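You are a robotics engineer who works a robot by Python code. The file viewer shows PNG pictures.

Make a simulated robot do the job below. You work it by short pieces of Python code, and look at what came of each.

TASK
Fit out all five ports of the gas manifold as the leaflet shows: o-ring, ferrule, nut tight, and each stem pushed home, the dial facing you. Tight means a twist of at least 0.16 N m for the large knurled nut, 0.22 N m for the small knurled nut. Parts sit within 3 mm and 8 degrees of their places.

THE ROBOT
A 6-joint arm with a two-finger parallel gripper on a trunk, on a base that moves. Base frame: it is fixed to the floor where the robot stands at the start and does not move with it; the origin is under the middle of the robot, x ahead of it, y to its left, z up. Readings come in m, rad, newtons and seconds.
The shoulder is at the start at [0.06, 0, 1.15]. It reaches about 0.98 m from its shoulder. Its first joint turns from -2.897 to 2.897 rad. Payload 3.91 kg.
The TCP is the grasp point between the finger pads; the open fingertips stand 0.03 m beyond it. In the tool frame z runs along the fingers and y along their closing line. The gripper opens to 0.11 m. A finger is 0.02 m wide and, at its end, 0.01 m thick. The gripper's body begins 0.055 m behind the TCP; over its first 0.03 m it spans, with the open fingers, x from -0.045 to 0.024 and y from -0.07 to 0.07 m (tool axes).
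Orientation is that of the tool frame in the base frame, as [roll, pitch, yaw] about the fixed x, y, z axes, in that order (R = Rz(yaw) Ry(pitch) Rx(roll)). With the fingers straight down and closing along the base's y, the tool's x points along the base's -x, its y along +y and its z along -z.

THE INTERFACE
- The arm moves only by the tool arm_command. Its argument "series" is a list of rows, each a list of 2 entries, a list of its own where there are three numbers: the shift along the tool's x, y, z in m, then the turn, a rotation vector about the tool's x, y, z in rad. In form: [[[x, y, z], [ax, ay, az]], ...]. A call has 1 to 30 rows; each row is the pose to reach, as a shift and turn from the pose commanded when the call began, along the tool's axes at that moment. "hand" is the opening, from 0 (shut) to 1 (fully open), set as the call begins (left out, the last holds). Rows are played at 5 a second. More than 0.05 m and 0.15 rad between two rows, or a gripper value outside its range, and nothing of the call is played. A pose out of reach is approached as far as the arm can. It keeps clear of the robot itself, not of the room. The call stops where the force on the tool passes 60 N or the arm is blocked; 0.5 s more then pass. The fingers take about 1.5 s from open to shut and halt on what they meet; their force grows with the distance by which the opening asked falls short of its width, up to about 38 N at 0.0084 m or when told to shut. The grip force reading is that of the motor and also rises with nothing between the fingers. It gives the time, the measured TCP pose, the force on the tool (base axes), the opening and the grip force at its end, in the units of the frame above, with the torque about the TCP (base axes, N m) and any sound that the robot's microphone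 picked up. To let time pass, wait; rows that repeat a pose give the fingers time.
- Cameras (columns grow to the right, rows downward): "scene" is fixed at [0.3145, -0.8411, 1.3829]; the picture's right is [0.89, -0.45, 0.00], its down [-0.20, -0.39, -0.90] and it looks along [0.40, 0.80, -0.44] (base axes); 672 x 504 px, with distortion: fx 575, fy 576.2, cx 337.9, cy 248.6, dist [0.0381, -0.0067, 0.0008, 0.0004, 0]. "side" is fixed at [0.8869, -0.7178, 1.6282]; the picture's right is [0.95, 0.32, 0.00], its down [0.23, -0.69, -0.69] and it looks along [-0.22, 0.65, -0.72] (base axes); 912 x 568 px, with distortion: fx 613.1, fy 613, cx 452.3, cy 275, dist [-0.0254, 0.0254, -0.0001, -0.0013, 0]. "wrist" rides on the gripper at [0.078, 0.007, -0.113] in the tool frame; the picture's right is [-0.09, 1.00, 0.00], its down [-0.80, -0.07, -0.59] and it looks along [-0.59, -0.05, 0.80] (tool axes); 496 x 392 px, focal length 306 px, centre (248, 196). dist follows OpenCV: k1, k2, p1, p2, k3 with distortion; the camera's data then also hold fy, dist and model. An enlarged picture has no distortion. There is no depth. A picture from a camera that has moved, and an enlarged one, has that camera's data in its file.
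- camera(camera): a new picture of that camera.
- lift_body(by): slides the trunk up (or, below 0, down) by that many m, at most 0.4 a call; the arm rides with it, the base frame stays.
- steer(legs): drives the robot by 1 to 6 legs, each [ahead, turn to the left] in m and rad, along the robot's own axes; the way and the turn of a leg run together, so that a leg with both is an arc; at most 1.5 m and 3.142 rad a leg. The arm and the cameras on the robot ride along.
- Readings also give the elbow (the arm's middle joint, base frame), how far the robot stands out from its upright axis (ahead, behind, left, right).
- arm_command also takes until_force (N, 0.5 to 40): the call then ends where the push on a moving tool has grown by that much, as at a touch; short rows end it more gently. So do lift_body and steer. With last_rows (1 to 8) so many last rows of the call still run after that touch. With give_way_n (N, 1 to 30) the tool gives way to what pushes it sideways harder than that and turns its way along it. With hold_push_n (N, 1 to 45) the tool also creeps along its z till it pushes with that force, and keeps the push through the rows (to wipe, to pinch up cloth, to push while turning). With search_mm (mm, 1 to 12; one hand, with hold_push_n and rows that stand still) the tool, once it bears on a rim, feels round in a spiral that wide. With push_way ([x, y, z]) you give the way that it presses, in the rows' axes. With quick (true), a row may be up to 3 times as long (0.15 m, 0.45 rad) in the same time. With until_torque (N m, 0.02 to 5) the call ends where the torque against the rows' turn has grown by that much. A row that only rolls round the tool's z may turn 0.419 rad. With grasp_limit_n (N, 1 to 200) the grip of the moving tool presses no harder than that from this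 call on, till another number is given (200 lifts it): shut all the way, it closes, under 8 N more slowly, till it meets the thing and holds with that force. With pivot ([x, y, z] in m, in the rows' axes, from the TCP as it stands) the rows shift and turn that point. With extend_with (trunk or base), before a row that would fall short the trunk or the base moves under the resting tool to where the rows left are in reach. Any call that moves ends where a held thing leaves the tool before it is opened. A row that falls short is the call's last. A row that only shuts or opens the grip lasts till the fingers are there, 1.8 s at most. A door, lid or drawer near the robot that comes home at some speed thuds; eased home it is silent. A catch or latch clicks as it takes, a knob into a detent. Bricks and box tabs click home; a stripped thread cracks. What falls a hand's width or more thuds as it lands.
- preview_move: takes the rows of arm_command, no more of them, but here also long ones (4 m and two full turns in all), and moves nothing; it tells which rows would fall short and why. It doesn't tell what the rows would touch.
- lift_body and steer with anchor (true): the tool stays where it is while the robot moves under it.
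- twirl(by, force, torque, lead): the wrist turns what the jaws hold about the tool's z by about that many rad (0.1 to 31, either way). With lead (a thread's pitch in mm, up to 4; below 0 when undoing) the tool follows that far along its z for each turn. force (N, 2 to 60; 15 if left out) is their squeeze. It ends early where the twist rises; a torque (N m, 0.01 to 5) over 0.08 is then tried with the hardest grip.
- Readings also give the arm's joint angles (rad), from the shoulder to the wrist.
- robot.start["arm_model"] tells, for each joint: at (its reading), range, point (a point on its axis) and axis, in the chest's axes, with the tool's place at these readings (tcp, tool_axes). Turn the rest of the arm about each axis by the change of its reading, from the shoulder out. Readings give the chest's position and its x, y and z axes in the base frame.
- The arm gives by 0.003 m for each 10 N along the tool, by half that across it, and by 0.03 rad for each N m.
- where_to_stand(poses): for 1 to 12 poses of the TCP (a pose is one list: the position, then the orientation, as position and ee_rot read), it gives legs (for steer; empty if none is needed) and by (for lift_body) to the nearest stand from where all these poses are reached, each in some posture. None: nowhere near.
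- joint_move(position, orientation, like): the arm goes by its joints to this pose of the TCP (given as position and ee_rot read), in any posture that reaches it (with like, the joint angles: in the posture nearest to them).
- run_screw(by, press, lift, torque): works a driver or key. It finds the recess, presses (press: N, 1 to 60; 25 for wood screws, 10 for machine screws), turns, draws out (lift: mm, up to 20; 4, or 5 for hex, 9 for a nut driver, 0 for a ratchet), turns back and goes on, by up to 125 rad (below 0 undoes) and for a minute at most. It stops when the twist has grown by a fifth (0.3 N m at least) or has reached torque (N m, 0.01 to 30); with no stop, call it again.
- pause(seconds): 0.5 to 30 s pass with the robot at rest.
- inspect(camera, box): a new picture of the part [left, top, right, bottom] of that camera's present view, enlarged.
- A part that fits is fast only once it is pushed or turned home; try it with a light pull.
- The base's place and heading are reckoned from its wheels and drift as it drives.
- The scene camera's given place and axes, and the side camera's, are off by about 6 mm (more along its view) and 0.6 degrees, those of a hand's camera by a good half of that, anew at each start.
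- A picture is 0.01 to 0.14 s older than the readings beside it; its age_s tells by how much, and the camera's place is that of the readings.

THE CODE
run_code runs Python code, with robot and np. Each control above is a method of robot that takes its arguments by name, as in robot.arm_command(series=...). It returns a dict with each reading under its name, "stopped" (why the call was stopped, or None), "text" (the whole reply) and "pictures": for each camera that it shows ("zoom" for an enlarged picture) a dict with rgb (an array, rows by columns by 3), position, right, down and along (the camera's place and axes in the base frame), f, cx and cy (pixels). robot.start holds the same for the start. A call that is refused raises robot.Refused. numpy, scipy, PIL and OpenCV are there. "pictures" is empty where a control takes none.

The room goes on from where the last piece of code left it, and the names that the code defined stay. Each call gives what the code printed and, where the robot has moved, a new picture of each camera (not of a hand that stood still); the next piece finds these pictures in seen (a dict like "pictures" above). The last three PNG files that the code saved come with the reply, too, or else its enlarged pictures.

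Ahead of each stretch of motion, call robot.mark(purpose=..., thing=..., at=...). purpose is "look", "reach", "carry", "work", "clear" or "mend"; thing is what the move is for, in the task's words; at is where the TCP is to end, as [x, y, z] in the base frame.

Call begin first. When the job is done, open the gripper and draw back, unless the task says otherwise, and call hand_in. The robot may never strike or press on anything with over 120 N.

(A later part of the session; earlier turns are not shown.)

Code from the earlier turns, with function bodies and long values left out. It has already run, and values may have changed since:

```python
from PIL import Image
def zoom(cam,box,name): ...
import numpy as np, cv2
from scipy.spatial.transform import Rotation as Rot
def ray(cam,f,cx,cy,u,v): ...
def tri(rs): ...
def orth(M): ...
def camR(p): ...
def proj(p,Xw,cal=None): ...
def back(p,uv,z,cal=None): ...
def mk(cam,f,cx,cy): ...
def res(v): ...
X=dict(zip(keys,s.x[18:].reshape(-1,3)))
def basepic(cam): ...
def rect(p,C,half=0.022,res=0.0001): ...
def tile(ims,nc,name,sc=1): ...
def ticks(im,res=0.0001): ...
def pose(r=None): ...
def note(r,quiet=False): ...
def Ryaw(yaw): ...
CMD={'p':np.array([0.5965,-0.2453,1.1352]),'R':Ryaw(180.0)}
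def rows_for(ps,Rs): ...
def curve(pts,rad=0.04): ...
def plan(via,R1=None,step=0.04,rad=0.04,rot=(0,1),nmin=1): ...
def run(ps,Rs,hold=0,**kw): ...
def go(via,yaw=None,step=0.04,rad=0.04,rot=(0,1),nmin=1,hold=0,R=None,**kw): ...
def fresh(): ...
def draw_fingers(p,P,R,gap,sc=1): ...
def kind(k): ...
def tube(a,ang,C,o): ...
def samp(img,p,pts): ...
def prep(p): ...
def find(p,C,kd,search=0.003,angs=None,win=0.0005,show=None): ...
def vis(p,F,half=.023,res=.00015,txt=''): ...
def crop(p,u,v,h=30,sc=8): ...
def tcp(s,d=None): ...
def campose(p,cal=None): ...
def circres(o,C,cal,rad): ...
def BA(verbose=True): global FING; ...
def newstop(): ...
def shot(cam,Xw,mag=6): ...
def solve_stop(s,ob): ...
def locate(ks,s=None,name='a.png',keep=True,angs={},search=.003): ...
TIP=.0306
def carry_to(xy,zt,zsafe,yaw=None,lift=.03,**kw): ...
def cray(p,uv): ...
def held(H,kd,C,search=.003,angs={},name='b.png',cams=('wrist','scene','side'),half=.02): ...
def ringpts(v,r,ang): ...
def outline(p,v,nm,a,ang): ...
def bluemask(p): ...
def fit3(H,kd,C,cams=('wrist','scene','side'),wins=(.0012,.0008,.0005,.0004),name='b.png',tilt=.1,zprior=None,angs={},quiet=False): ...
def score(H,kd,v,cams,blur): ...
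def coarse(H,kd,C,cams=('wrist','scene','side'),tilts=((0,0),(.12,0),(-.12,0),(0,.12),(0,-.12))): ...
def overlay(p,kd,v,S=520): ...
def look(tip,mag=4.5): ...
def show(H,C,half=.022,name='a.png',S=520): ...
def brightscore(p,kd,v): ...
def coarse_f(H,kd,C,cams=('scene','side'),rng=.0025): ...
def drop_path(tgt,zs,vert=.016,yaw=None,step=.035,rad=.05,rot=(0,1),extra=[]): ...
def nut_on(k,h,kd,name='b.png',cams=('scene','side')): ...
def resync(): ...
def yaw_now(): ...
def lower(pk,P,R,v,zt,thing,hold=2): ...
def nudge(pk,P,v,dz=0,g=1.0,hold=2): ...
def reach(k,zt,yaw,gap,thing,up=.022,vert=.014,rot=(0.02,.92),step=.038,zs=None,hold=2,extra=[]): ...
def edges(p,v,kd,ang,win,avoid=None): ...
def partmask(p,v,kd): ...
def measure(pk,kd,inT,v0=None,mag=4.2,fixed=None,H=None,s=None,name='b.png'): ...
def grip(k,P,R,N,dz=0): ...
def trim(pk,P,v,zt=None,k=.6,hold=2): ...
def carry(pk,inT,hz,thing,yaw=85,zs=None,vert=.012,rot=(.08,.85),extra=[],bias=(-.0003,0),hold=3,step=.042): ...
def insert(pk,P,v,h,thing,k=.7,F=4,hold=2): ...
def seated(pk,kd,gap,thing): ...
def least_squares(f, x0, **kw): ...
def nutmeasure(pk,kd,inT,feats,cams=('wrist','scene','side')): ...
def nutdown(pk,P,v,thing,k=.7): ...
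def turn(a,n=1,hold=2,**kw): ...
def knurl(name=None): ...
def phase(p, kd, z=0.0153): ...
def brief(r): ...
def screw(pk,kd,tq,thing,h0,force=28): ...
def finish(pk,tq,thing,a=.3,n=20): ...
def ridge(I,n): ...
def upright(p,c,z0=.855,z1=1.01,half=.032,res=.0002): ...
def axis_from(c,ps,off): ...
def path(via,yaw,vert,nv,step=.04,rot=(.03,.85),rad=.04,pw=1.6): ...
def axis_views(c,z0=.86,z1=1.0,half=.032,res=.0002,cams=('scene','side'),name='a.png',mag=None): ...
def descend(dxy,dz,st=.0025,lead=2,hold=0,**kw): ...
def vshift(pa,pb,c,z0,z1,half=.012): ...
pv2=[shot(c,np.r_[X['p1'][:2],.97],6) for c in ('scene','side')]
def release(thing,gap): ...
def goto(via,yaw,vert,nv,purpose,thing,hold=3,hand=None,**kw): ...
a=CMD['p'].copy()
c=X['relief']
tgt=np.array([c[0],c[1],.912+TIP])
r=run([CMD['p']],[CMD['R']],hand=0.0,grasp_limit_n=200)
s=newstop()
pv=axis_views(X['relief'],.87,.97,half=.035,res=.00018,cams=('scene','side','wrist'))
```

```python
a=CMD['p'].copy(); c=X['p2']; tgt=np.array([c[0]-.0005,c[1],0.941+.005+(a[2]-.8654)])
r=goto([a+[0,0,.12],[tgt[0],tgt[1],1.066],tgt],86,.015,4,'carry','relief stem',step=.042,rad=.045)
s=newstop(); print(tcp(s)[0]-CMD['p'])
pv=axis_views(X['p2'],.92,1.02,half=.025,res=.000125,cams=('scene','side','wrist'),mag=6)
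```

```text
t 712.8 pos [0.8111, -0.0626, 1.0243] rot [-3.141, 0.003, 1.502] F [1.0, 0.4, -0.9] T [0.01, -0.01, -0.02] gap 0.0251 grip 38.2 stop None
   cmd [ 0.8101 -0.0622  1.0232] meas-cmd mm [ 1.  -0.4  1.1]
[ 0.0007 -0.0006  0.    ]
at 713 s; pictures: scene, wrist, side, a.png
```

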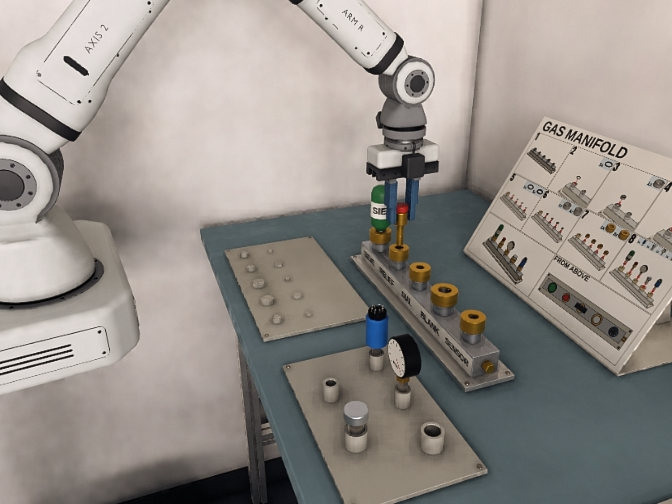

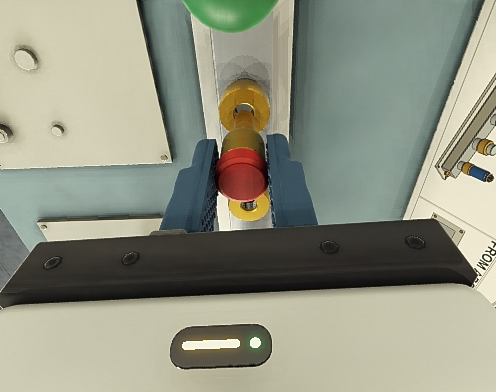

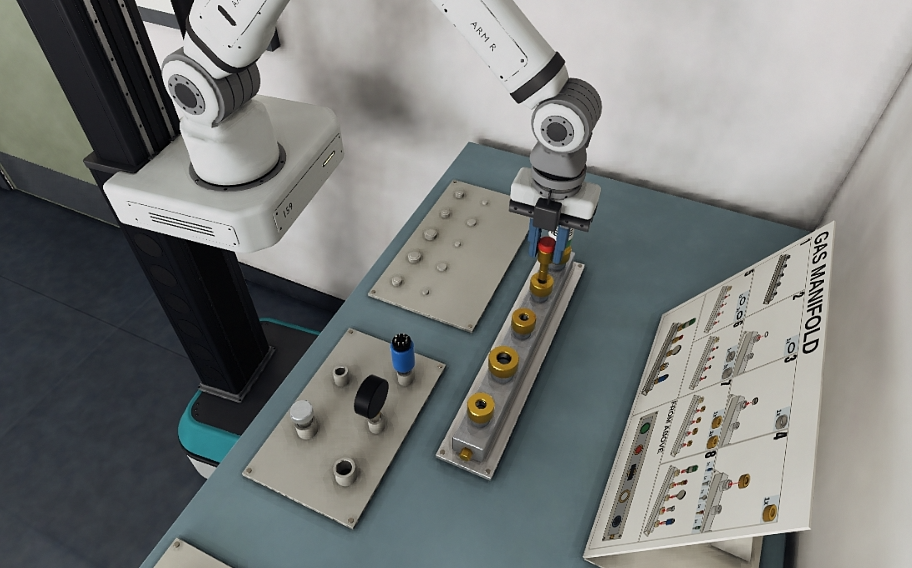

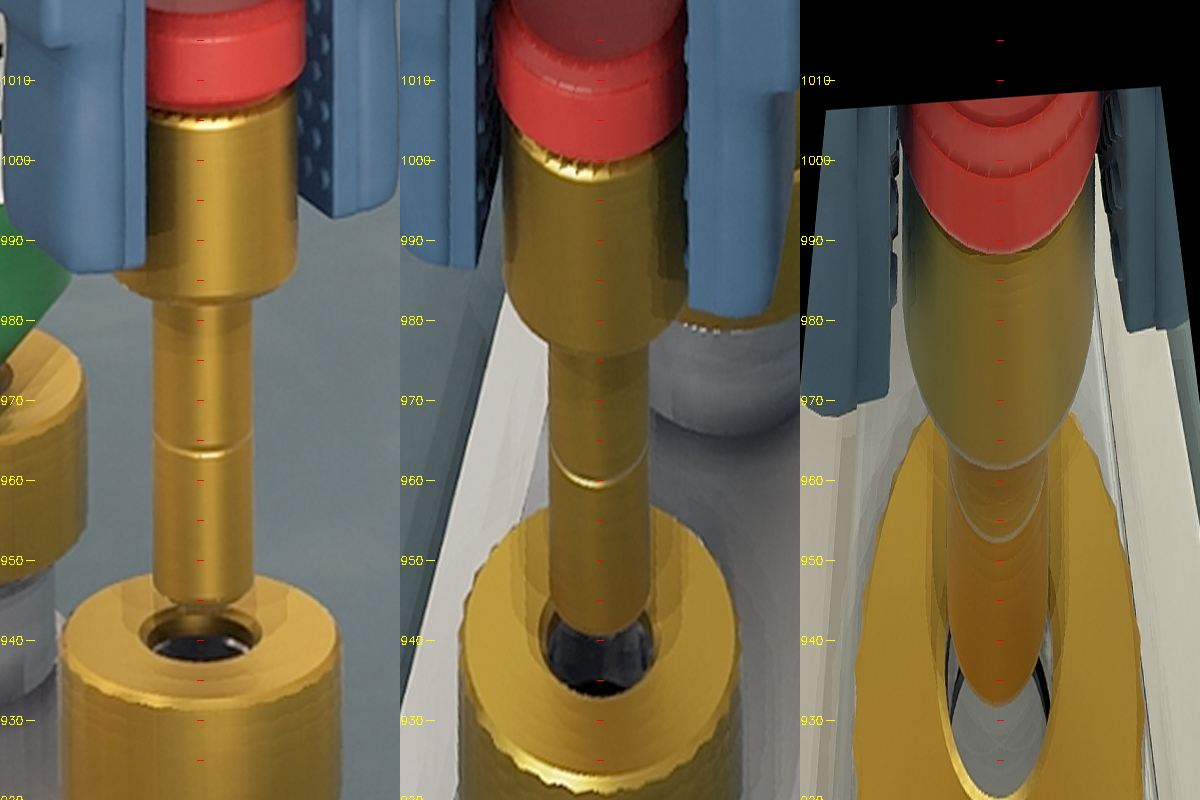

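```python
def insert(thing,dxy,zhome,enter):
    a=CMD['p'].copy(); end=[a[0]+dxy[0],a[1]+dxy[1],zhome]
    robot.mark(purpose='carry',thing=thing,at=[end[0],end[1],a[2]-enter])
    r=descend(dxy,enter,st=.0022,lead=1,until_force=7)
    if r['stopped'] is not None or r['wrist_force'][2]>4: print('CAUGHT'); return r,False
    robot.mark(purpose='work',thing=thing,at=end)
    r=descend([0,0],CMD['p'][2]-zhome+.008,st=.002,lead=1,hold=2,until_force=28)
    return r,('snap' in r['text'])
r,ok=insert('relief stem',[.0002,.0003],.9802,.016)
print(ok,r.get('mean force'))
s=newstop(); print(tcp(s)[0])
pv=axis_views(X['p2'],.92,1.0,half=.025,res=.000125,cams=('scene','side'),mag=6)
```

```text
t 714.8 pos [0.8096, -0.0634, 1.0065] rot [-3.14, 0.002, 1.504] F [-0.2, 0.6, -1.7] T [-0.02, 0.0, 0.04] gap 0.0251 grip 38.5 stop None
   cmd [ 0.8103 -0.0619  1.0072] meas-cmd mm [-0.7 -1.5 -0.7]
t 718.9 pos [0.8096, -0.0618, 0.9796] rot [3.138, 0.0, 1.502] F [-1.3, -0.3, 16.1] T [0.06, 0.1, -0.02] gap 0.0251 grip 37.8 stop None
SOUND clock: 718.9
position: [0.8096, -0.0618, 0.9796]
ee_rot: [3.138, 0.0, 1.502]
wrist_force: [-1.3, -0.3, 16.1]
mean force: [-0.64, -0.53, 16.66]
ft_torque: [0.06, 0.1, -0.02]
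finger_gap: 0.0251
gripper_force: 37.8
joint angles: [0.112, 0.7, 0.0, 1.7, 0.0, 0.74, 1.527]
elbow: [0.5341, -0.0336, 1.4344]
joints allow a turn about the tool's z of: [1.396, -4.538]
trunk travel left (down, up): [-0.575, 0.035]
robot x, y, heading: [0.1903, 0.0024, -0.001]
stands out: [0.678, 0.26, 0.263, 0.263]
chest position: [0.1891, 0.0017, 1.1495]
chest axes: [[1.0, -0.0002, 0.0012], [0.0002, 1.0, -0.0001], [-0.0012, 0.0001, 1.0]]
heard: snap
   cmd [ 0.8103 -0.0619  0.9722] meas-cmd mm [-0.7  0.1  7.4]
True [-0.64, -0.53, 16.66]
[ 0.81   -0.0617  0.9802]
at 719 s; pictures: scene, wrist, side, a.png
```

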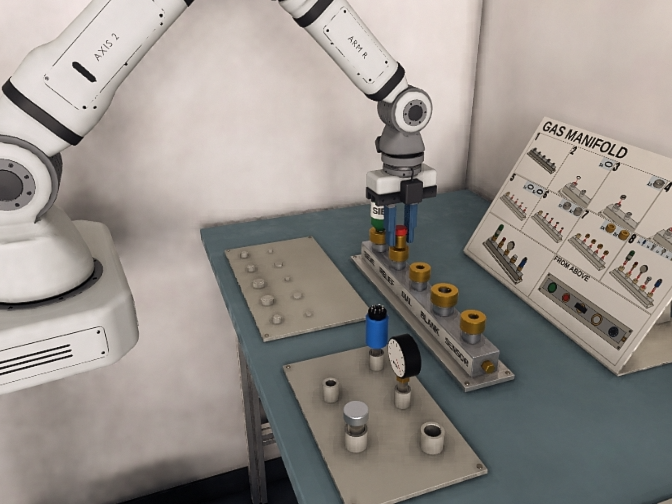

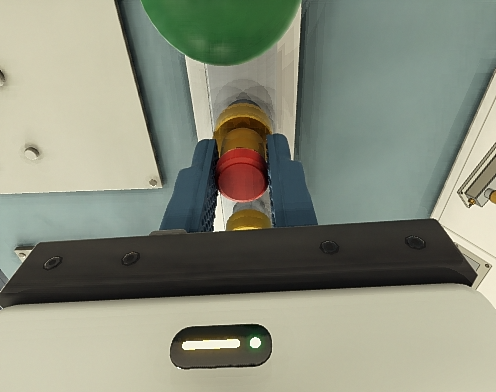

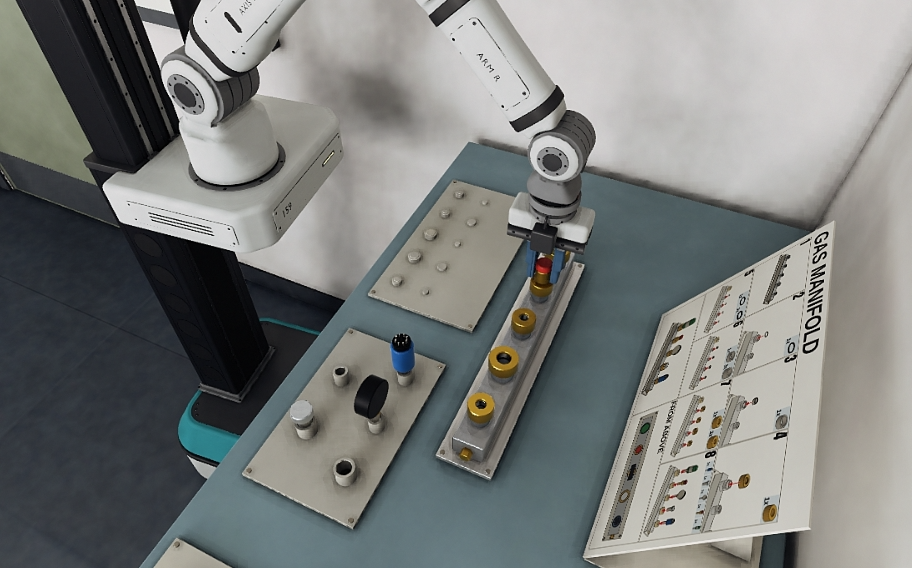

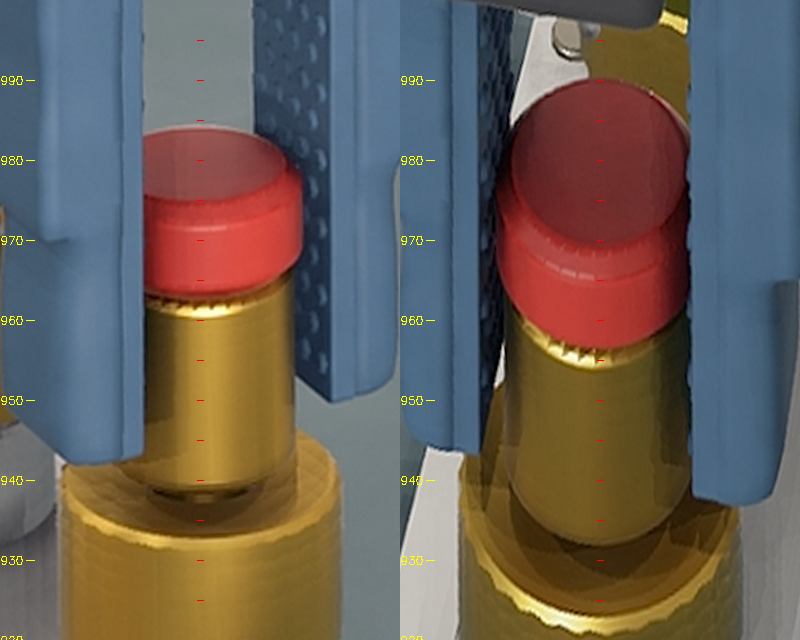

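```python
def pull(zhome):
    a=CMD['p'].copy(); d=zhome+.0022-a[2]
    r=run([a+[0,0,d*x] for x in (.45,.85,1)],[CMD['R']]*3,hold=3)
    s=newstop(); print('pull',r['mean force'],'z',tcp(s)[0][2]); return r
r=pull(.9802)
assert r['mean force'][2]<-2.5
r=release('relief stem',.036)
a=CMD['p'].copy(); c=X['dial']; tgt=np.array([c[0],c[1],.925+TIP])
r=goto([a+[0,-.001,.065],[c[0],c[1],1.045],tgt],173.7,.04,5,'reach','dial stem',step=.042,rad=.04,rot=(.12,.88),hand=.068)
s=newstop(); print(tcp(s)[0]-CMD['p'])
pv=axis_views(X['dial'],.86,.99,half=.05,res=.00025,cams=('scene','side','wrist'))
```

```text
t 720.2 pos [0.8096, -0.0617, 0.9796] rot [3.138, 0.001, 1.502] F [2.3, -2.4, -4.1] T [-0.04, -0.12, -0.02] gap 0.0251 grip 37.9 stop None
   cmd [ 0.8103 -0.0619  0.9824] meas-cmd mm [-0.7  0.2 -2.8]
pull [1.91, -1.08, -3.95] z 0.9801905991594865
t 721.0 pos [0.8107, -0.0618, 0.9806] rot [3.138, 0.001, 1.502] F [0.2, 0.8, 0.3] T [0.03, 0.03, 0.02] gap 0.036 grip 0.1 stop None
   cmd [ 0.8103 -0.0619  0.9824] meas-cmd mm [ 0.4  0.1 -1.8]
t 726.1 pos [0.6452, -0.3343, 0.956] rot [-3.139, 0.0, 3.032] F [-1.0, 0.5, -0.3] T [-0.02, -0.01, 0.02] gap 0.0683 grip 0.1 stop None
   cmd [ 0.6466 -0.3358  0.9556] meas-cmd mm [-1.4  1.5  0.4]
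[-0.0011  0.0015  0.0002]
at 726 s; pictures: scene, wrist, side, a.png
```

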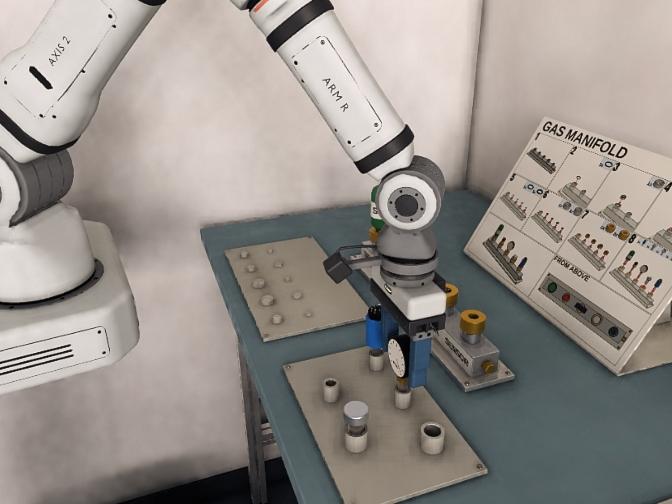

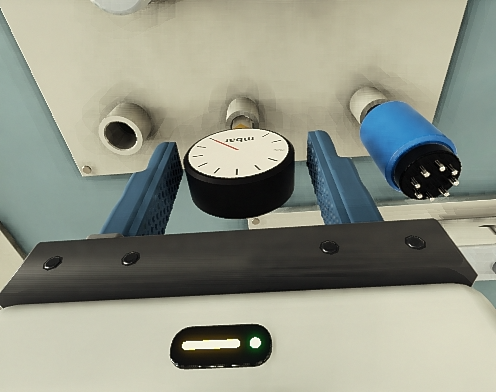

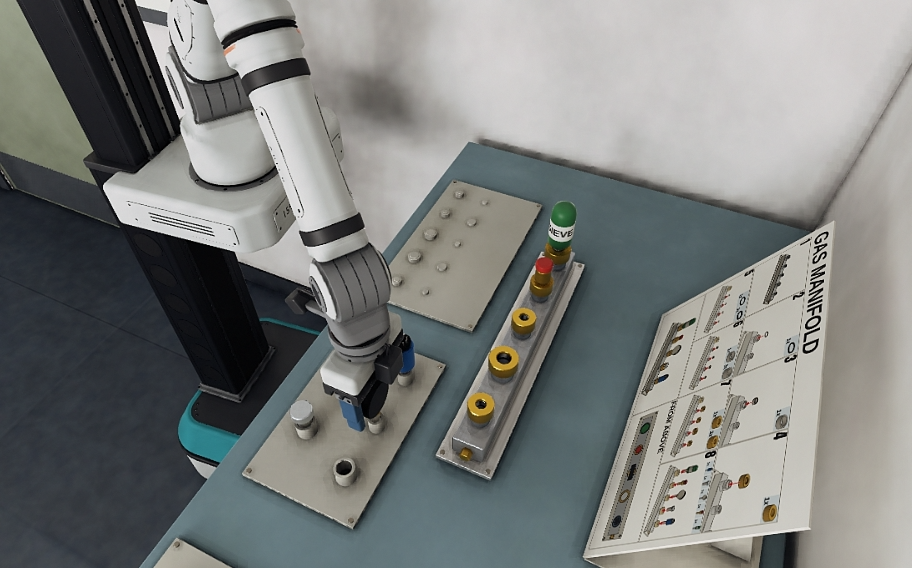

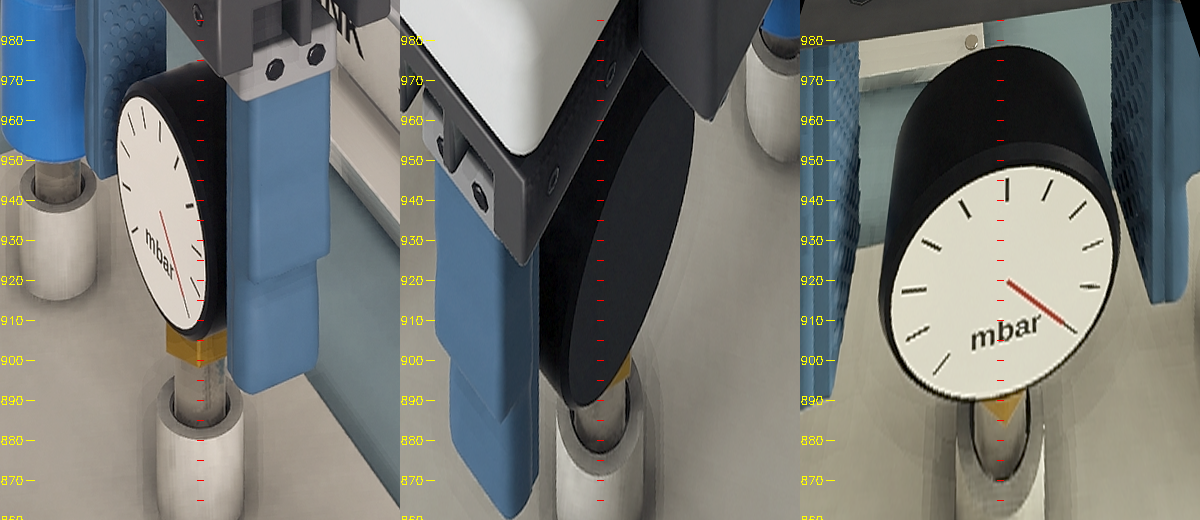

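```python
from scipy.optimize import least_squares
def face_pts(p,seed):
    g=p['rgb'].astype('f4').mean(2); g=cv2.GaussianBlur(g,(0,0),1.0)
    u,v=np.round(seed).astype(int); hi=np.percentile(g[v-12:v+12,u-8:u+8],70)
    m=(g>hi*.55).astype('u1'); m=cv2.morphologyEx(m,cv2.MORPH_OPEN,np.ones((5,5),'u1'))
    n,lab=cv2.connectedComponents(m); l=np.bincount(lab[v-12:v+12,u-8:u+8].ravel())[1:].argmax()+1
    cs,_=cv2.findContours((lab==l).astype('u1'),cv2.RETR_EXTERNAL,cv2.CHAIN_APPROX_NONE); c=max(cs,key=len)[:,0,:]+.5
    return c
def face_fit(ps,c,zc,yaw=173.7,fix=None,name='a.png'):
    def circ(q,n=720):
        a=np.radians(q[3]); f=np.array([np.cos(a),np.sin(a),0]); u=np.array([-f[1],f[0],0]); t=np.linspace(0,2*np.pi,n)
        return np.array(q[:3])+q[4]*(np.cos(t)[:,None]*u+np.sin(t)[:,None]*np.array([0,0,1.]))
    a=np.radians(yaw); q0=np.array([c[0]+.0115*np.cos(a),c[1]+.0115*np.sin(a),zc,yaw,.0245])
    E=[face_pts(p,proj(p,q0[:3]+[0,0,.008])[0])[::3] for p in ps]
    def res(q):
        out=[]
        for p,e in zip(ps,E):
            uv=proj(p,circ(q)); A=uv[:-1]; D=uv[1:]-A
            i=np.argmin(((e[:,None]-A[None])**2).sum(2),1); d=D[i]/np.linalg.norm(D[i],axis=1)[:,None]; w=e-A[i]
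            out.append(w[:,0]*d[:,1]-w[:,1]*d[:,0])
        return np.concatenate(out+[(q[:3]-q0[:3])/.001,[(q[4]-q0[4])/.0003]])
    o=least_squares(res,q0,loss='cauchy',f_scale=1.,x_scale=[1e-3,1e-3,1e-3,1,1e-3]); q=o.x
    ims=[]
    for p,e in zip(ps,E):
        im=p['rgb'].copy()
        for x in proj(p,circ(q,90)): cv2.circle(im,(int(x[0]),int(x[1])),1,(255,0,0),-1)
        ims.append(im)
    tile(ims,len(ims),name); print('face centre',np.round(q[:3],4),'yaw %.1f'%q[3],'r %.4f'%q[4],'med res %.2f'%np.median(abs(o.fun))); return q
pw=shot('wrist',np.r_[X['dial'][:2],.935],3); pc=shot('scene',np.r_[X['dial'][:2],.935],6)
q=face_fit([pw],X['dial'],.94); q=face_fit([pw,pc],X['dial'],.94)
```

```text
face centre [ 0.6358 -0.3345  0.9399] yaw 173.7 r 0.0242 med res 0.22
face centre [ 0.6353 -0.3344  0.941 ] yaw 173.6 r 0.0239 med res 0.37
at 726 s; pictures: a.png
```

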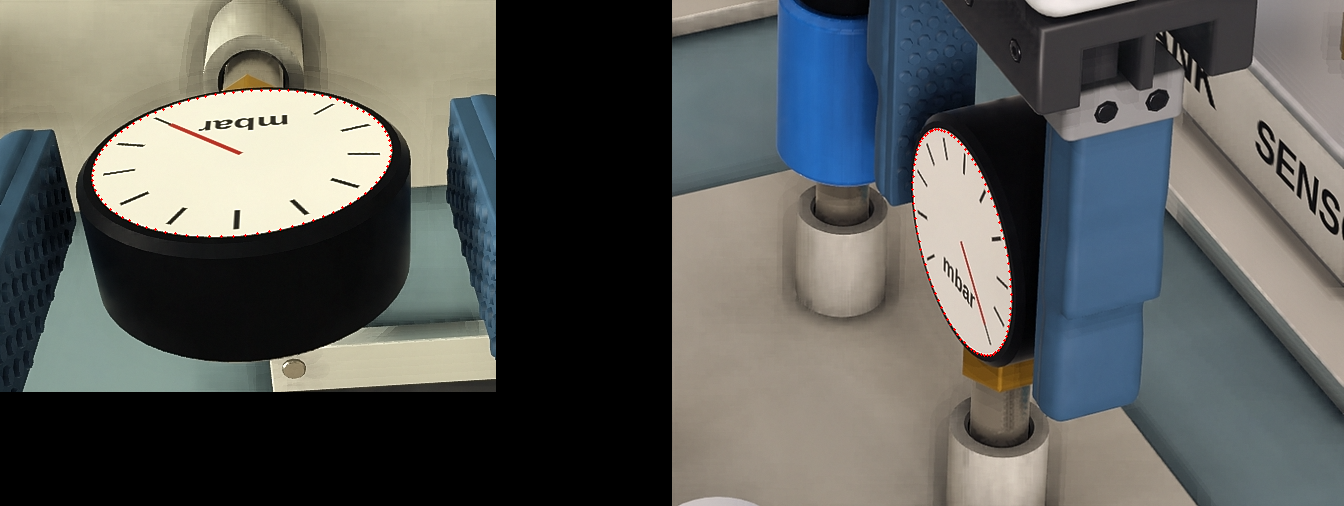

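```python
r=run([CMD['p']+[.0007,-.0011,0]],[CMD['R']],hand=0.0,grasp_limit_n=200)
s=newstop(); print(tcp(s)[0], tcp(s)[0][:2]-X['dial'][:2])
pv=axis_views(X['dial'],.86,.99,half=.05,res=.00025,cams=('scene','side','wrist'),name='b.png')
pw=shot('wrist',np.r_[X['dial'][:2],.935],3); pc=shot('scene',np.r_[X['dial'][:2],.935],6)
q=face_fit([pw,pc],X['dial'],.94)
```

```text
t 727.1 pos [0.6477, -0.3366, 0.9558] rot [-3.138, 0.0, 3.032] F [0.9, 0.3, 0.3] T [-0.04, 0.04, 0.0] gap 0.0528 grip 38.1 stop None
   cmd [ 0.6473 -0.3369  0.9556] meas-cmd mm [0.4 0.3 0.2]
[ 0.6471 -0.3369  0.9555] [ 0.0004 -0.0011]
face centre [ 0.6351 -0.3357  0.9417] yaw 173.7 r 0.0238 med res 0.32
at 727 s; pictures: scene, wrist, side, b.png, a.png
```

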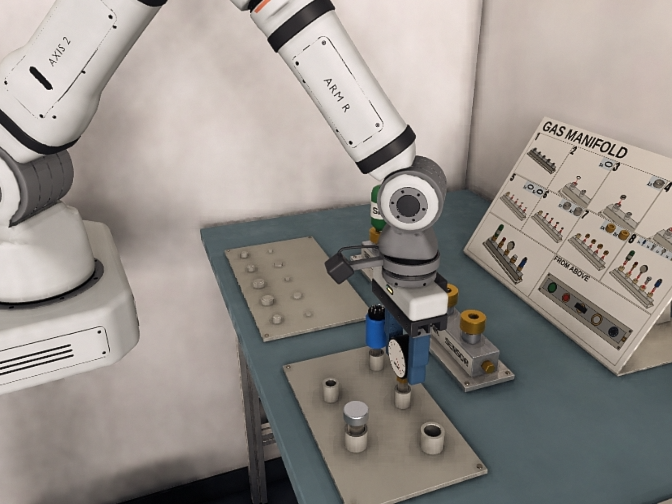

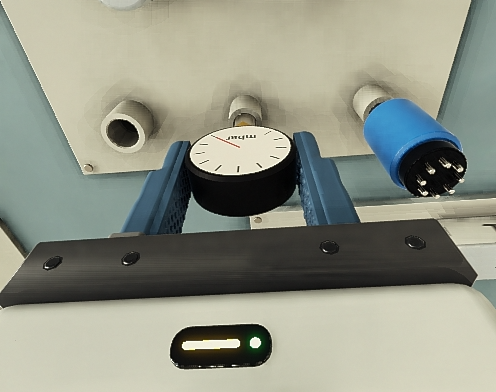

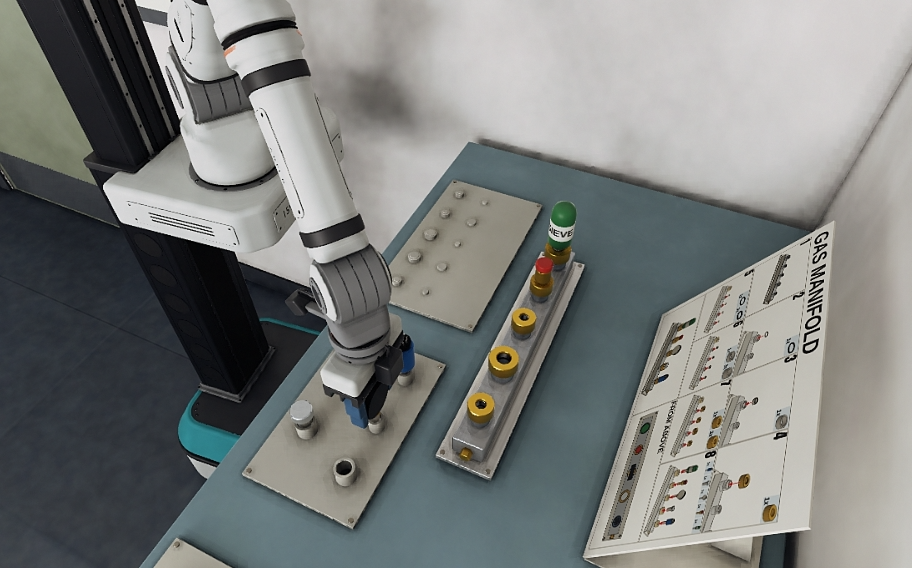

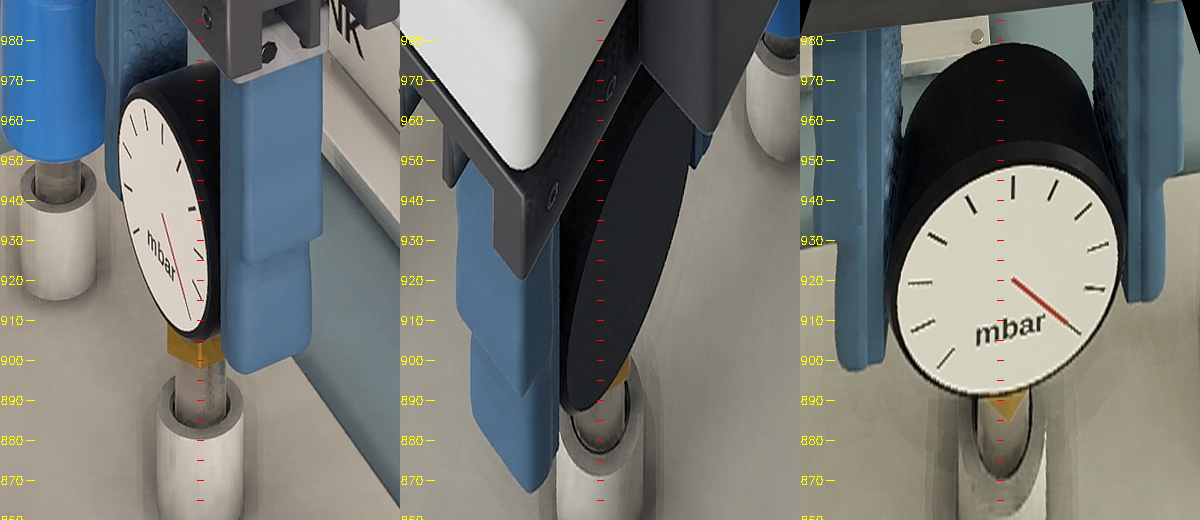

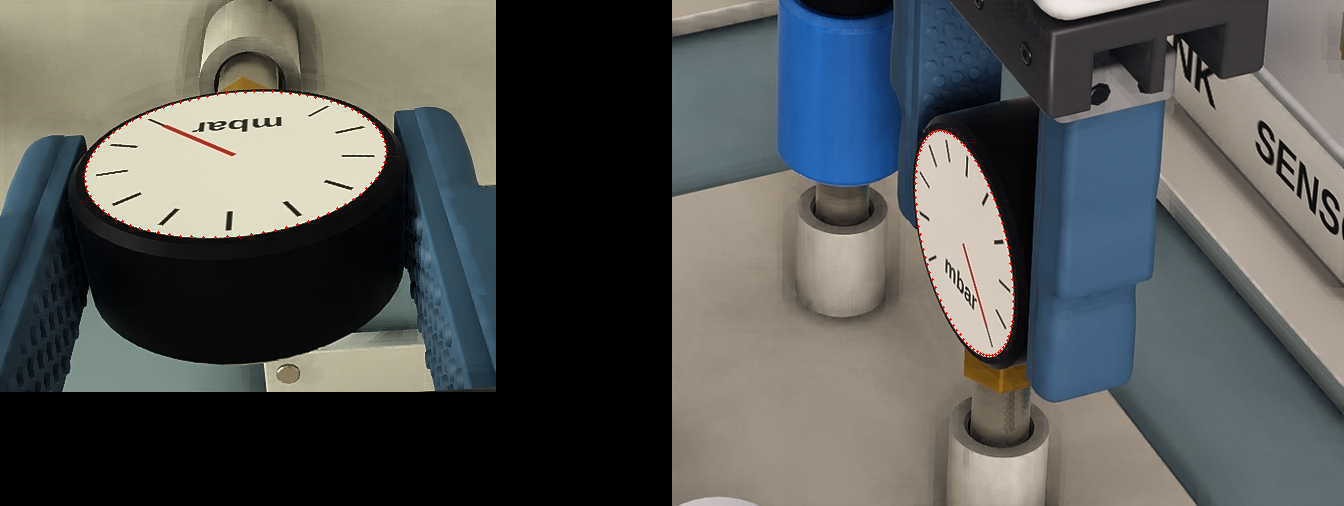

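```python
a=CMD['p'].copy(); c=X['p3']; tgt=np.array([c[0]-.0001,c[1]-.0009,0.941+.005+(a[2]-.8654)])
r=goto([a+[0,0,.12],[tgt[0],tgt[1],1.078],tgt],173.7,.015,4,'carry','dial stem',step=.04,rad=.045)
s=newstop(); print(tcp(s)[0]-CMD['p'])
pv=axis_views(X['p3'],.92,1.02,half=.025,res=.000125,cams=('scene','side','wrist'),mag=6)
```

```text
t 731.0 pos [0.8033, -0.142, 1.0371] rot [-3.138, 0.0, 3.032] F [-0.5, -0.1, -1.1] T [0.02, -0.01, -0.02] gap 0.0528 grip 37.5 stop None
   cmd [ 0.8017 -0.1427  1.0362] meas-cmd mm [1.6 0.7 0.9]
[ 0.0008  0.0009 -0.0001]
at 731 s; pictures: scene, wrist, side, a.png
```

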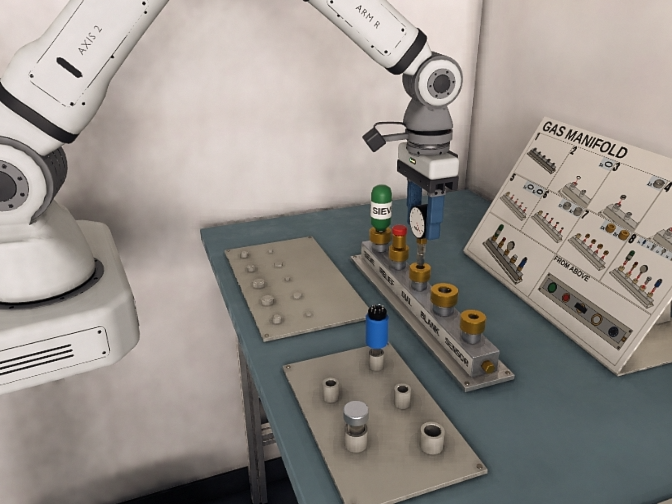

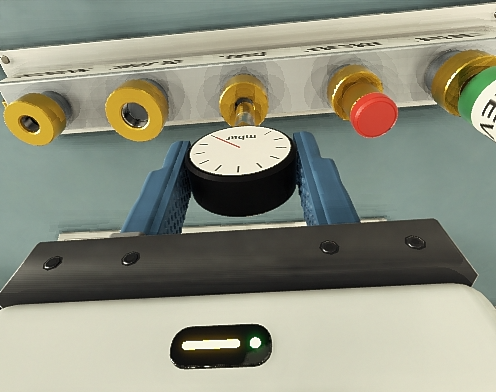

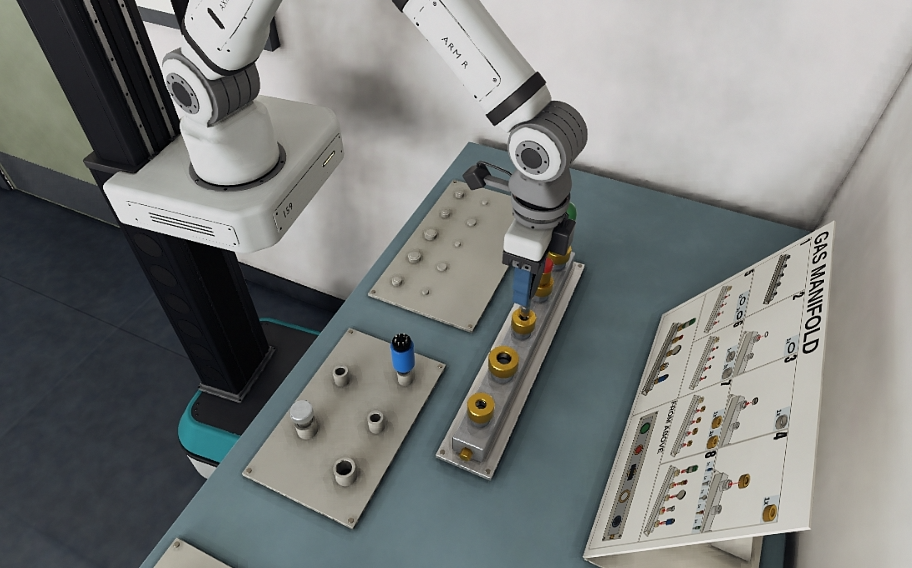

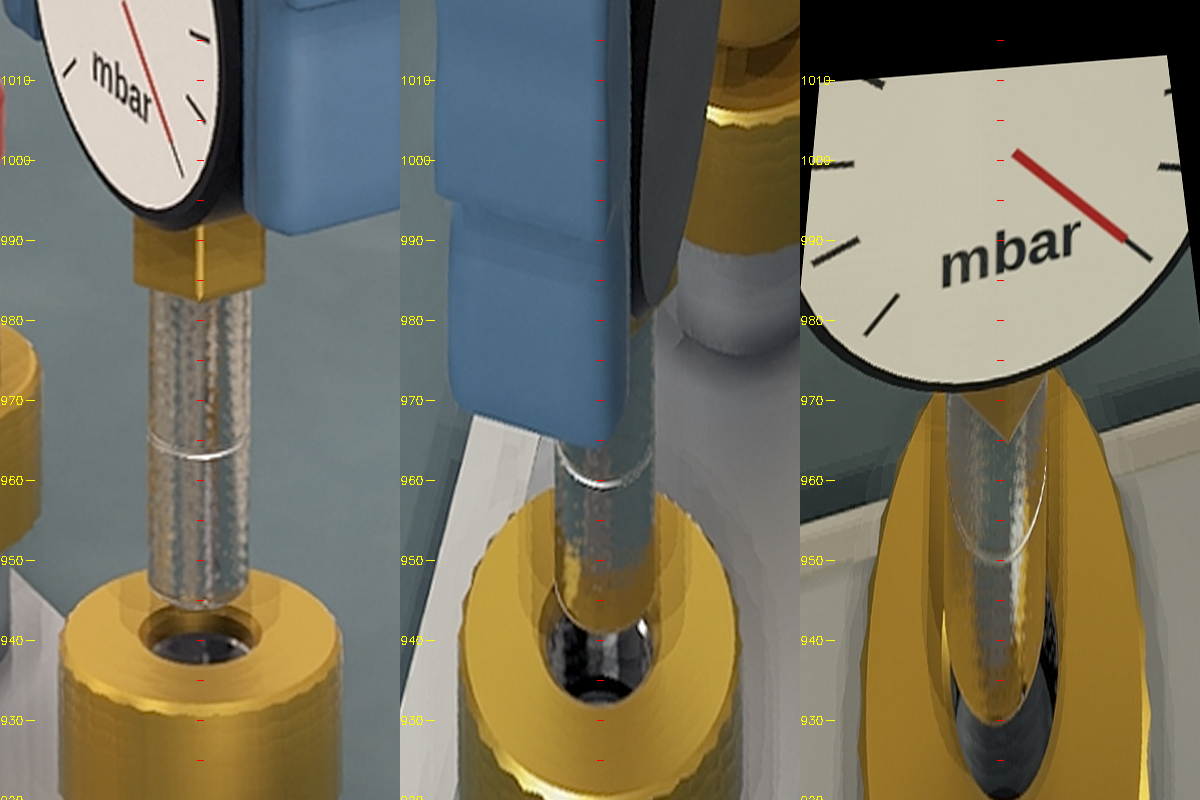

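```python
def descend(dxy,dz,st=.0025,lead=2,hold=0,R=None,**kw):
    a=CMD['p'].copy(); n=max(lead,int(np.ceil(dz/st))); R=CMD['R'] if R is None else R
    ps=[a+np.r_[np.array(dxy)*min(1,(i+1)/lead),-dz*(i+1)/n] for i in range(n)]
    tgt=ps[-1].copy()
    r=run(ps,[R]*n,hold=hold,**kw)
    if r['stopped'] is not None: CMD['p'][:2]=tgt[:2]; CMD['R']=R
    return r
def insert(thing,dxy,zhome,enter,R=None):
    a=CMD['p'].copy(); end=[a[0]+dxy[0],a[1]+dxy[1],zhome]
    robot.mark(purpose='carry',thing=thing,at=[end[0],end[1],a[2]-enter])
    r=descend(dxy,enter,st=.0022,lead=1,R=R,until_force=7)
    if r['stopped'] is not None or r['wrist_force'][2]>4: print('CAUGHT'); return r,False
    robot.mark(purpose='work',thing=thing,at=end)
    r=descend([0,0],CMD['p'][2]-zhome+.008,st=.002,lead=1,hold=2,until_force=28)
    return r,('snap' in r['text'])
Rn=Rot.from_rotvec(-.010*np.array([.994,-.110,0])).as_matrix()@CMD['R']
r,ok=insert('dial stem',[.00015+.0001,-.0005+.0009],.9935,.016,R=Rn)
print(ok,r.get('mean force'))
s=newstop(); print(tcp(s)[0])
pv=axis_views(X['p3'],.92,1.0,half=.025,res=.000125,cams=('scene','side'),mag=6,name='b.png')
pw=shot('wrist',np.r_[X['p3'][:2],.975],3); pc=shot('scene',np.r_[X['p3'][:2],.975],6)
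q=face_fit([pw,pc],X['p3'],.979)
```

```text
t 732.9 pos [0.8031, -0.1414, 1.0182] rot [-3.131, -0.003, 3.031] F [-0.8, -0.4, -0.9] T [-0.01, 0.08, 0.0] gap 0.0528 grip 37.8 stop None
   cmd [ 0.802  -0.1423  1.0202] meas-cmd mm [ 1.1  0.9 -2. ]
t 737.1 pos [0.8027, -0.1411, 0.9945] rot [-3.131, -0.003, 3.029] F [0.9, -1.0, 17.6] T [0.01, 0.21, 0.0] gap 0.0528 grip 37.8 stop None
SOUND clock: 737.1
position: [0.8027, -0.1411, 0.9945]
ee_rot: [-3.131, -0.003, 3.029]
wrist_force: [0.9, -1.0, 17.6]
mean force: [0.47, -0.62, 17.37]
ft_torque: [0.01, 0.21, 0.0]
finger_gap: 0.0528
gripper_force: 37.8
joint angles: [0.248, 0.689, 0.0, 1.669, -0.016, 0.782, -0.126]
elbow: [0.5261, -0.0686, 1.4333]
joints allow a turn about the tool's z of: [3.142, -2.793]
trunk travel left (down, up): [-0.575, 0.035]
robot x, y, heading: [0.1903, 0.0024, -0.001]
stands out: [0.667, 0.26, 0.263, 0.263]
chest position: [0.1871, 0.0011, 1.1502]
chest axes: [[1.0, -0.0002, 0.0011], [0.0002, 1.0, -0.0002], [-0.0011, 0.0002, 1.0]]
heard: snap
   cmd [ 0.802  -0.1423  0.9855] meas-cmd mm [0.7 1.2 9. ]
True [0.47, -0.62, 17.37]
[ 0.8024 -0.1411  0.9934]
face centre [ 0.7907 -0.14    0.9791] yaw 173.6 r 0.0239 med res 0.39
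at 737 s; pictures: scene, wrist, side, b.png, a.png
```

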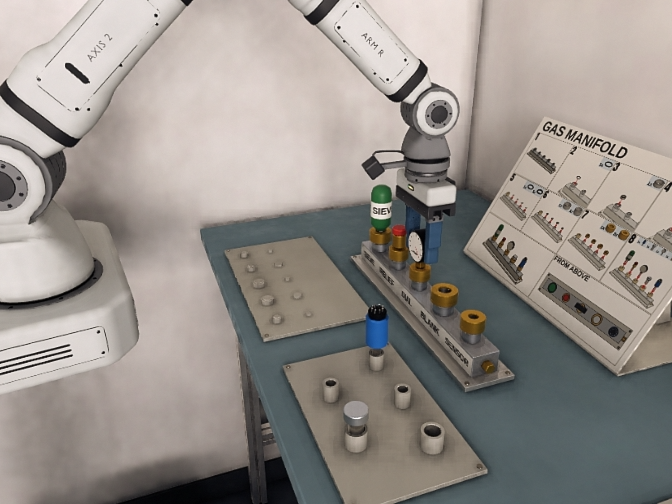

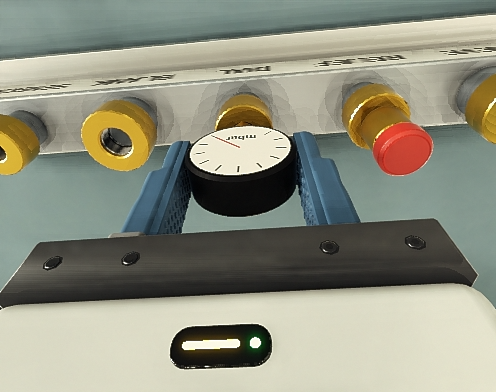

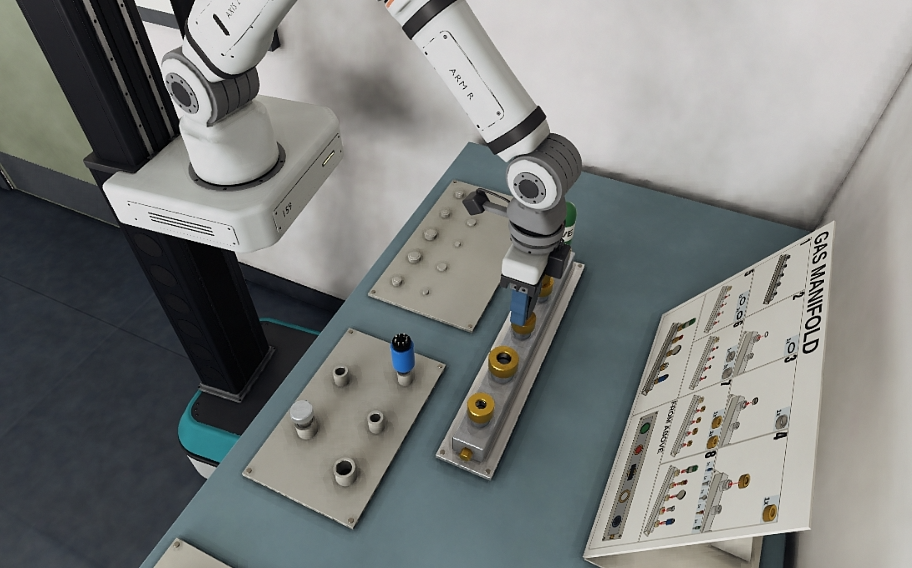

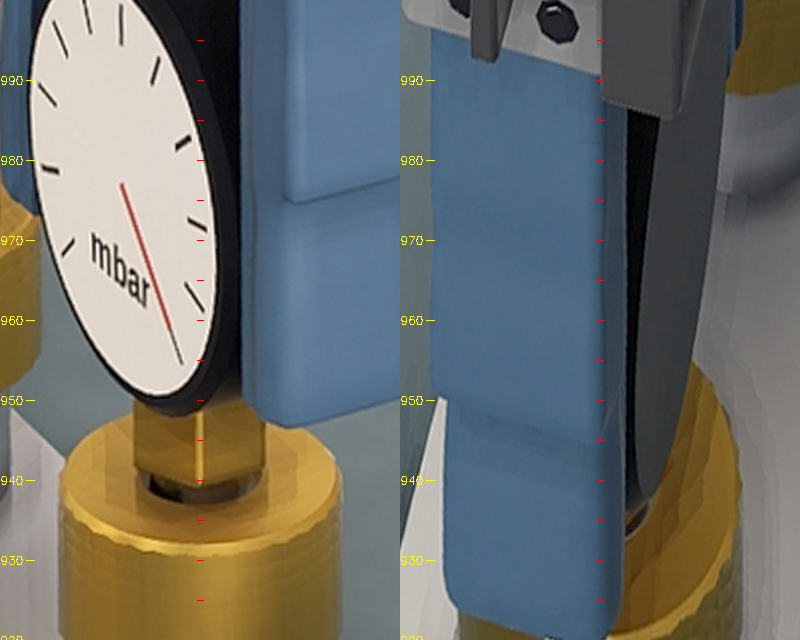

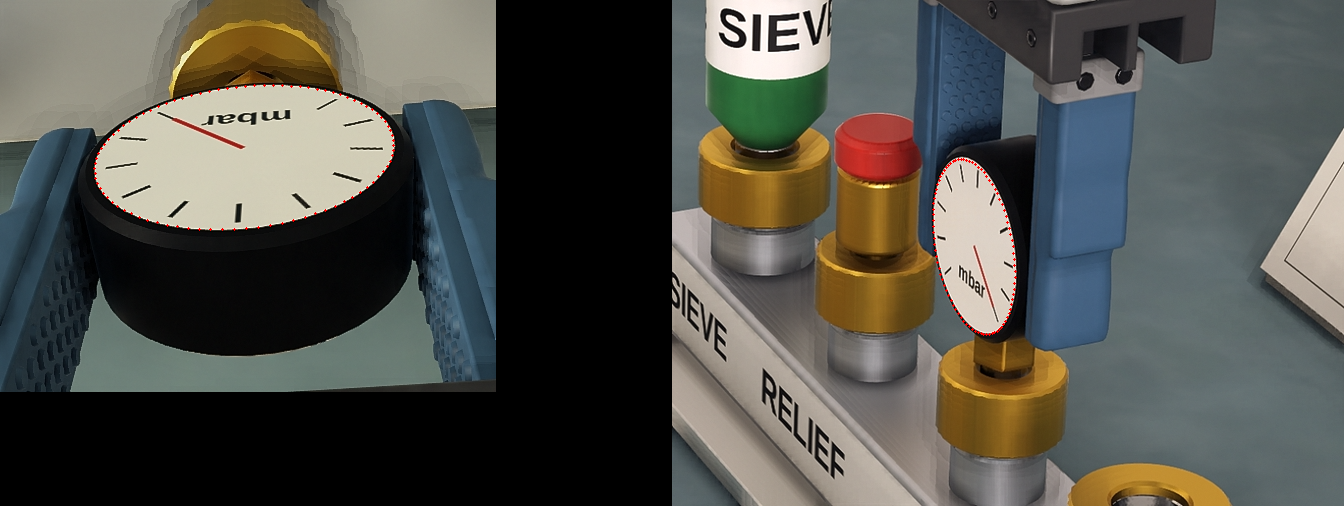

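```python
r=pull(.9934)
assert r['mean force'][2]<-2.5
r=release('dial stem',.062)
a=CMD['p'].copy(); c=X['blank']; tgt=np.array([c[0],c[1],.907+TIP])
r=goto([a+[-.008,.001,.075],[c[0],c[1],1.005],tgt],173.7,.025,4,'reach','blank stem',step=.042,rad=.04,rot=(.2,.8))
s=newstop(); print(tcp(s)[0]-CMD['p'])
pv=axis_views(X['blank'],.86,.96,half=.045,res=.000225,cams=('scene','side','wrist'))
```

```text
t 738.4 pos [0.8028, -0.1411, 0.9945] rot [-3.131, -0.003, 3.029] F [1.3, 2.0, -4.4] T [-0.03, -0.05, -0.03] gap 0.0528 grip 37.8 stop None
   cmd [ 0.802  -0.1423  0.9956] meas-cmd mm [ 0.8  1.2 -1.1]
pull [0.71, 2.51, -4.04] z 0.993451239901814
t 739.2 pos [0.8026, -0.1438, 0.9957] rot [-3.131, -0.003, 3.029] F [0.6, 0.4, 0.0] T [-0.04, -0.01, 0.03] gap 0.0622 grip 0.0 stop None
   cmd [ 0.802  -0.1423  0.9956] meas-cmd mm [ 0.6 -1.5  0.1]
t 743.3 pos [0.5582, -0.3714, 0.9374] rot [-3.139, 0.004, 3.032] F [0.1, 0.5, -1.0] T [0.01, -0.02, 0.02] gap 0.0622 grip 0.1 stop None
   cmd [ 0.5581 -0.3713  0.9376] meas-cmd mm [ 0.1 -0.1 -0.2]
[ 0.0006  0.     -0.    ]
at 743 s; pictures: scene, wrist, side, a.png
```

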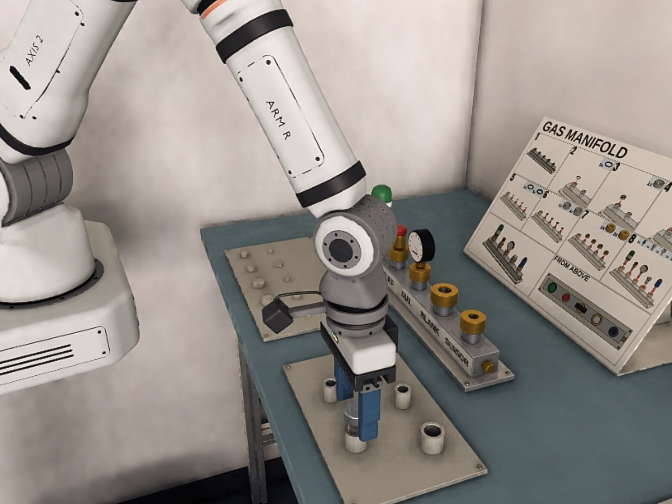

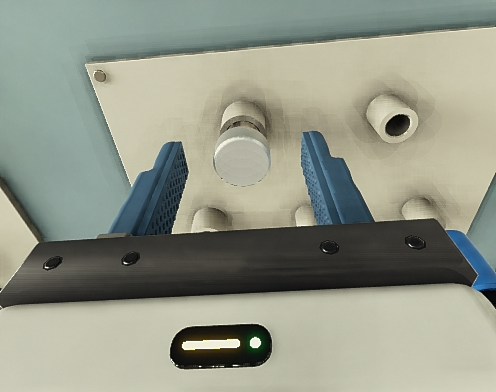

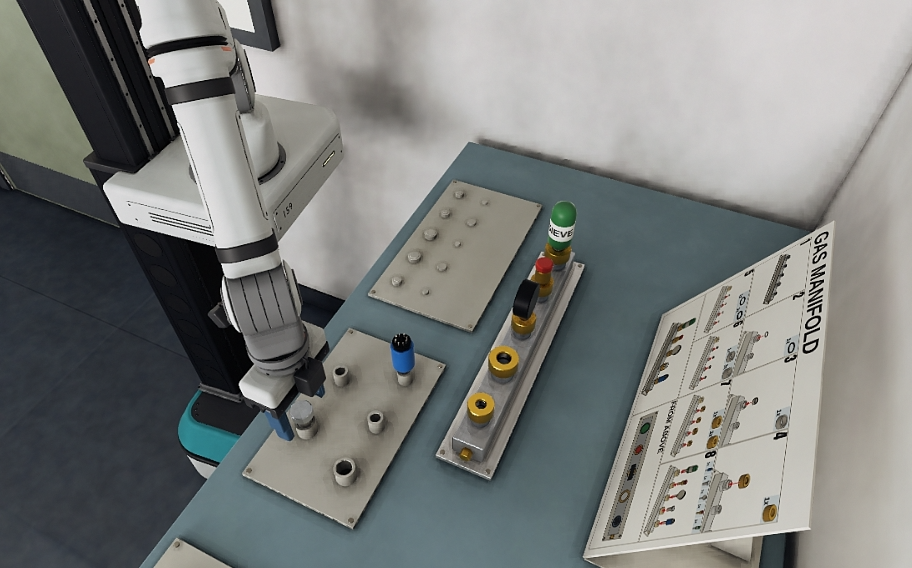

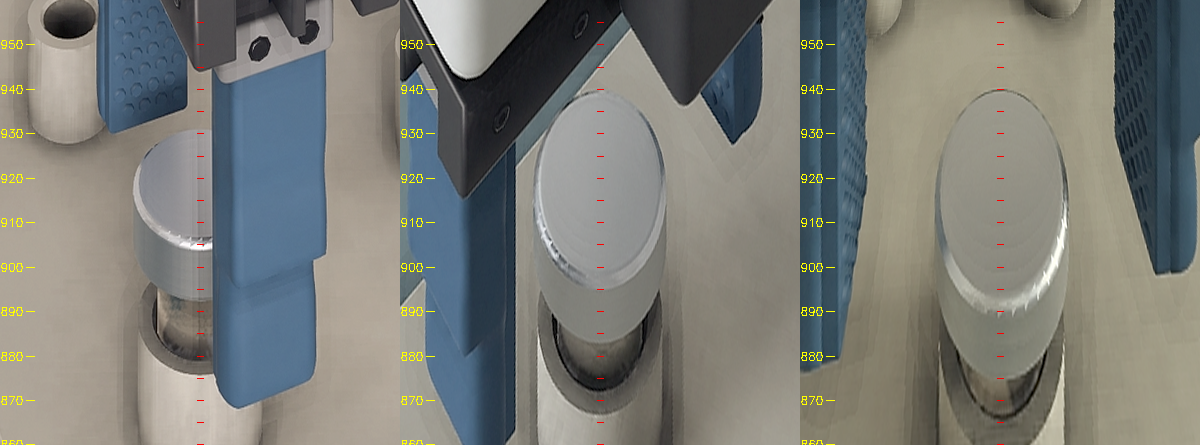

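```python
r=run([CMD['p']],[CMD['R']],hand=0.0,grasp_limit_n=200)
s=newstop(); print(tcp(s)[0]-CMD['p'])
pv=axis_views(X['blank'],.86,.96,half=.045,res=.000225,cams=('scene','side','wrist'))
```

```text
t 744.3 pos [0.5584, -0.3715, 0.9371] rot [-3.139, 0.004, 3.032] F [0.8, 1.1, 0.5] T [0.03, 0.02, 0.01] gap 0.029 grip 37.8 stop None
   cmd [ 0.5581 -0.3713  0.9376] meas-cmd mm [ 0.3 -0.2 -0.5]
[ 0.0008 -0.     -0.0003]
at 744 s; pictures: scene, wrist, side, a.png
```

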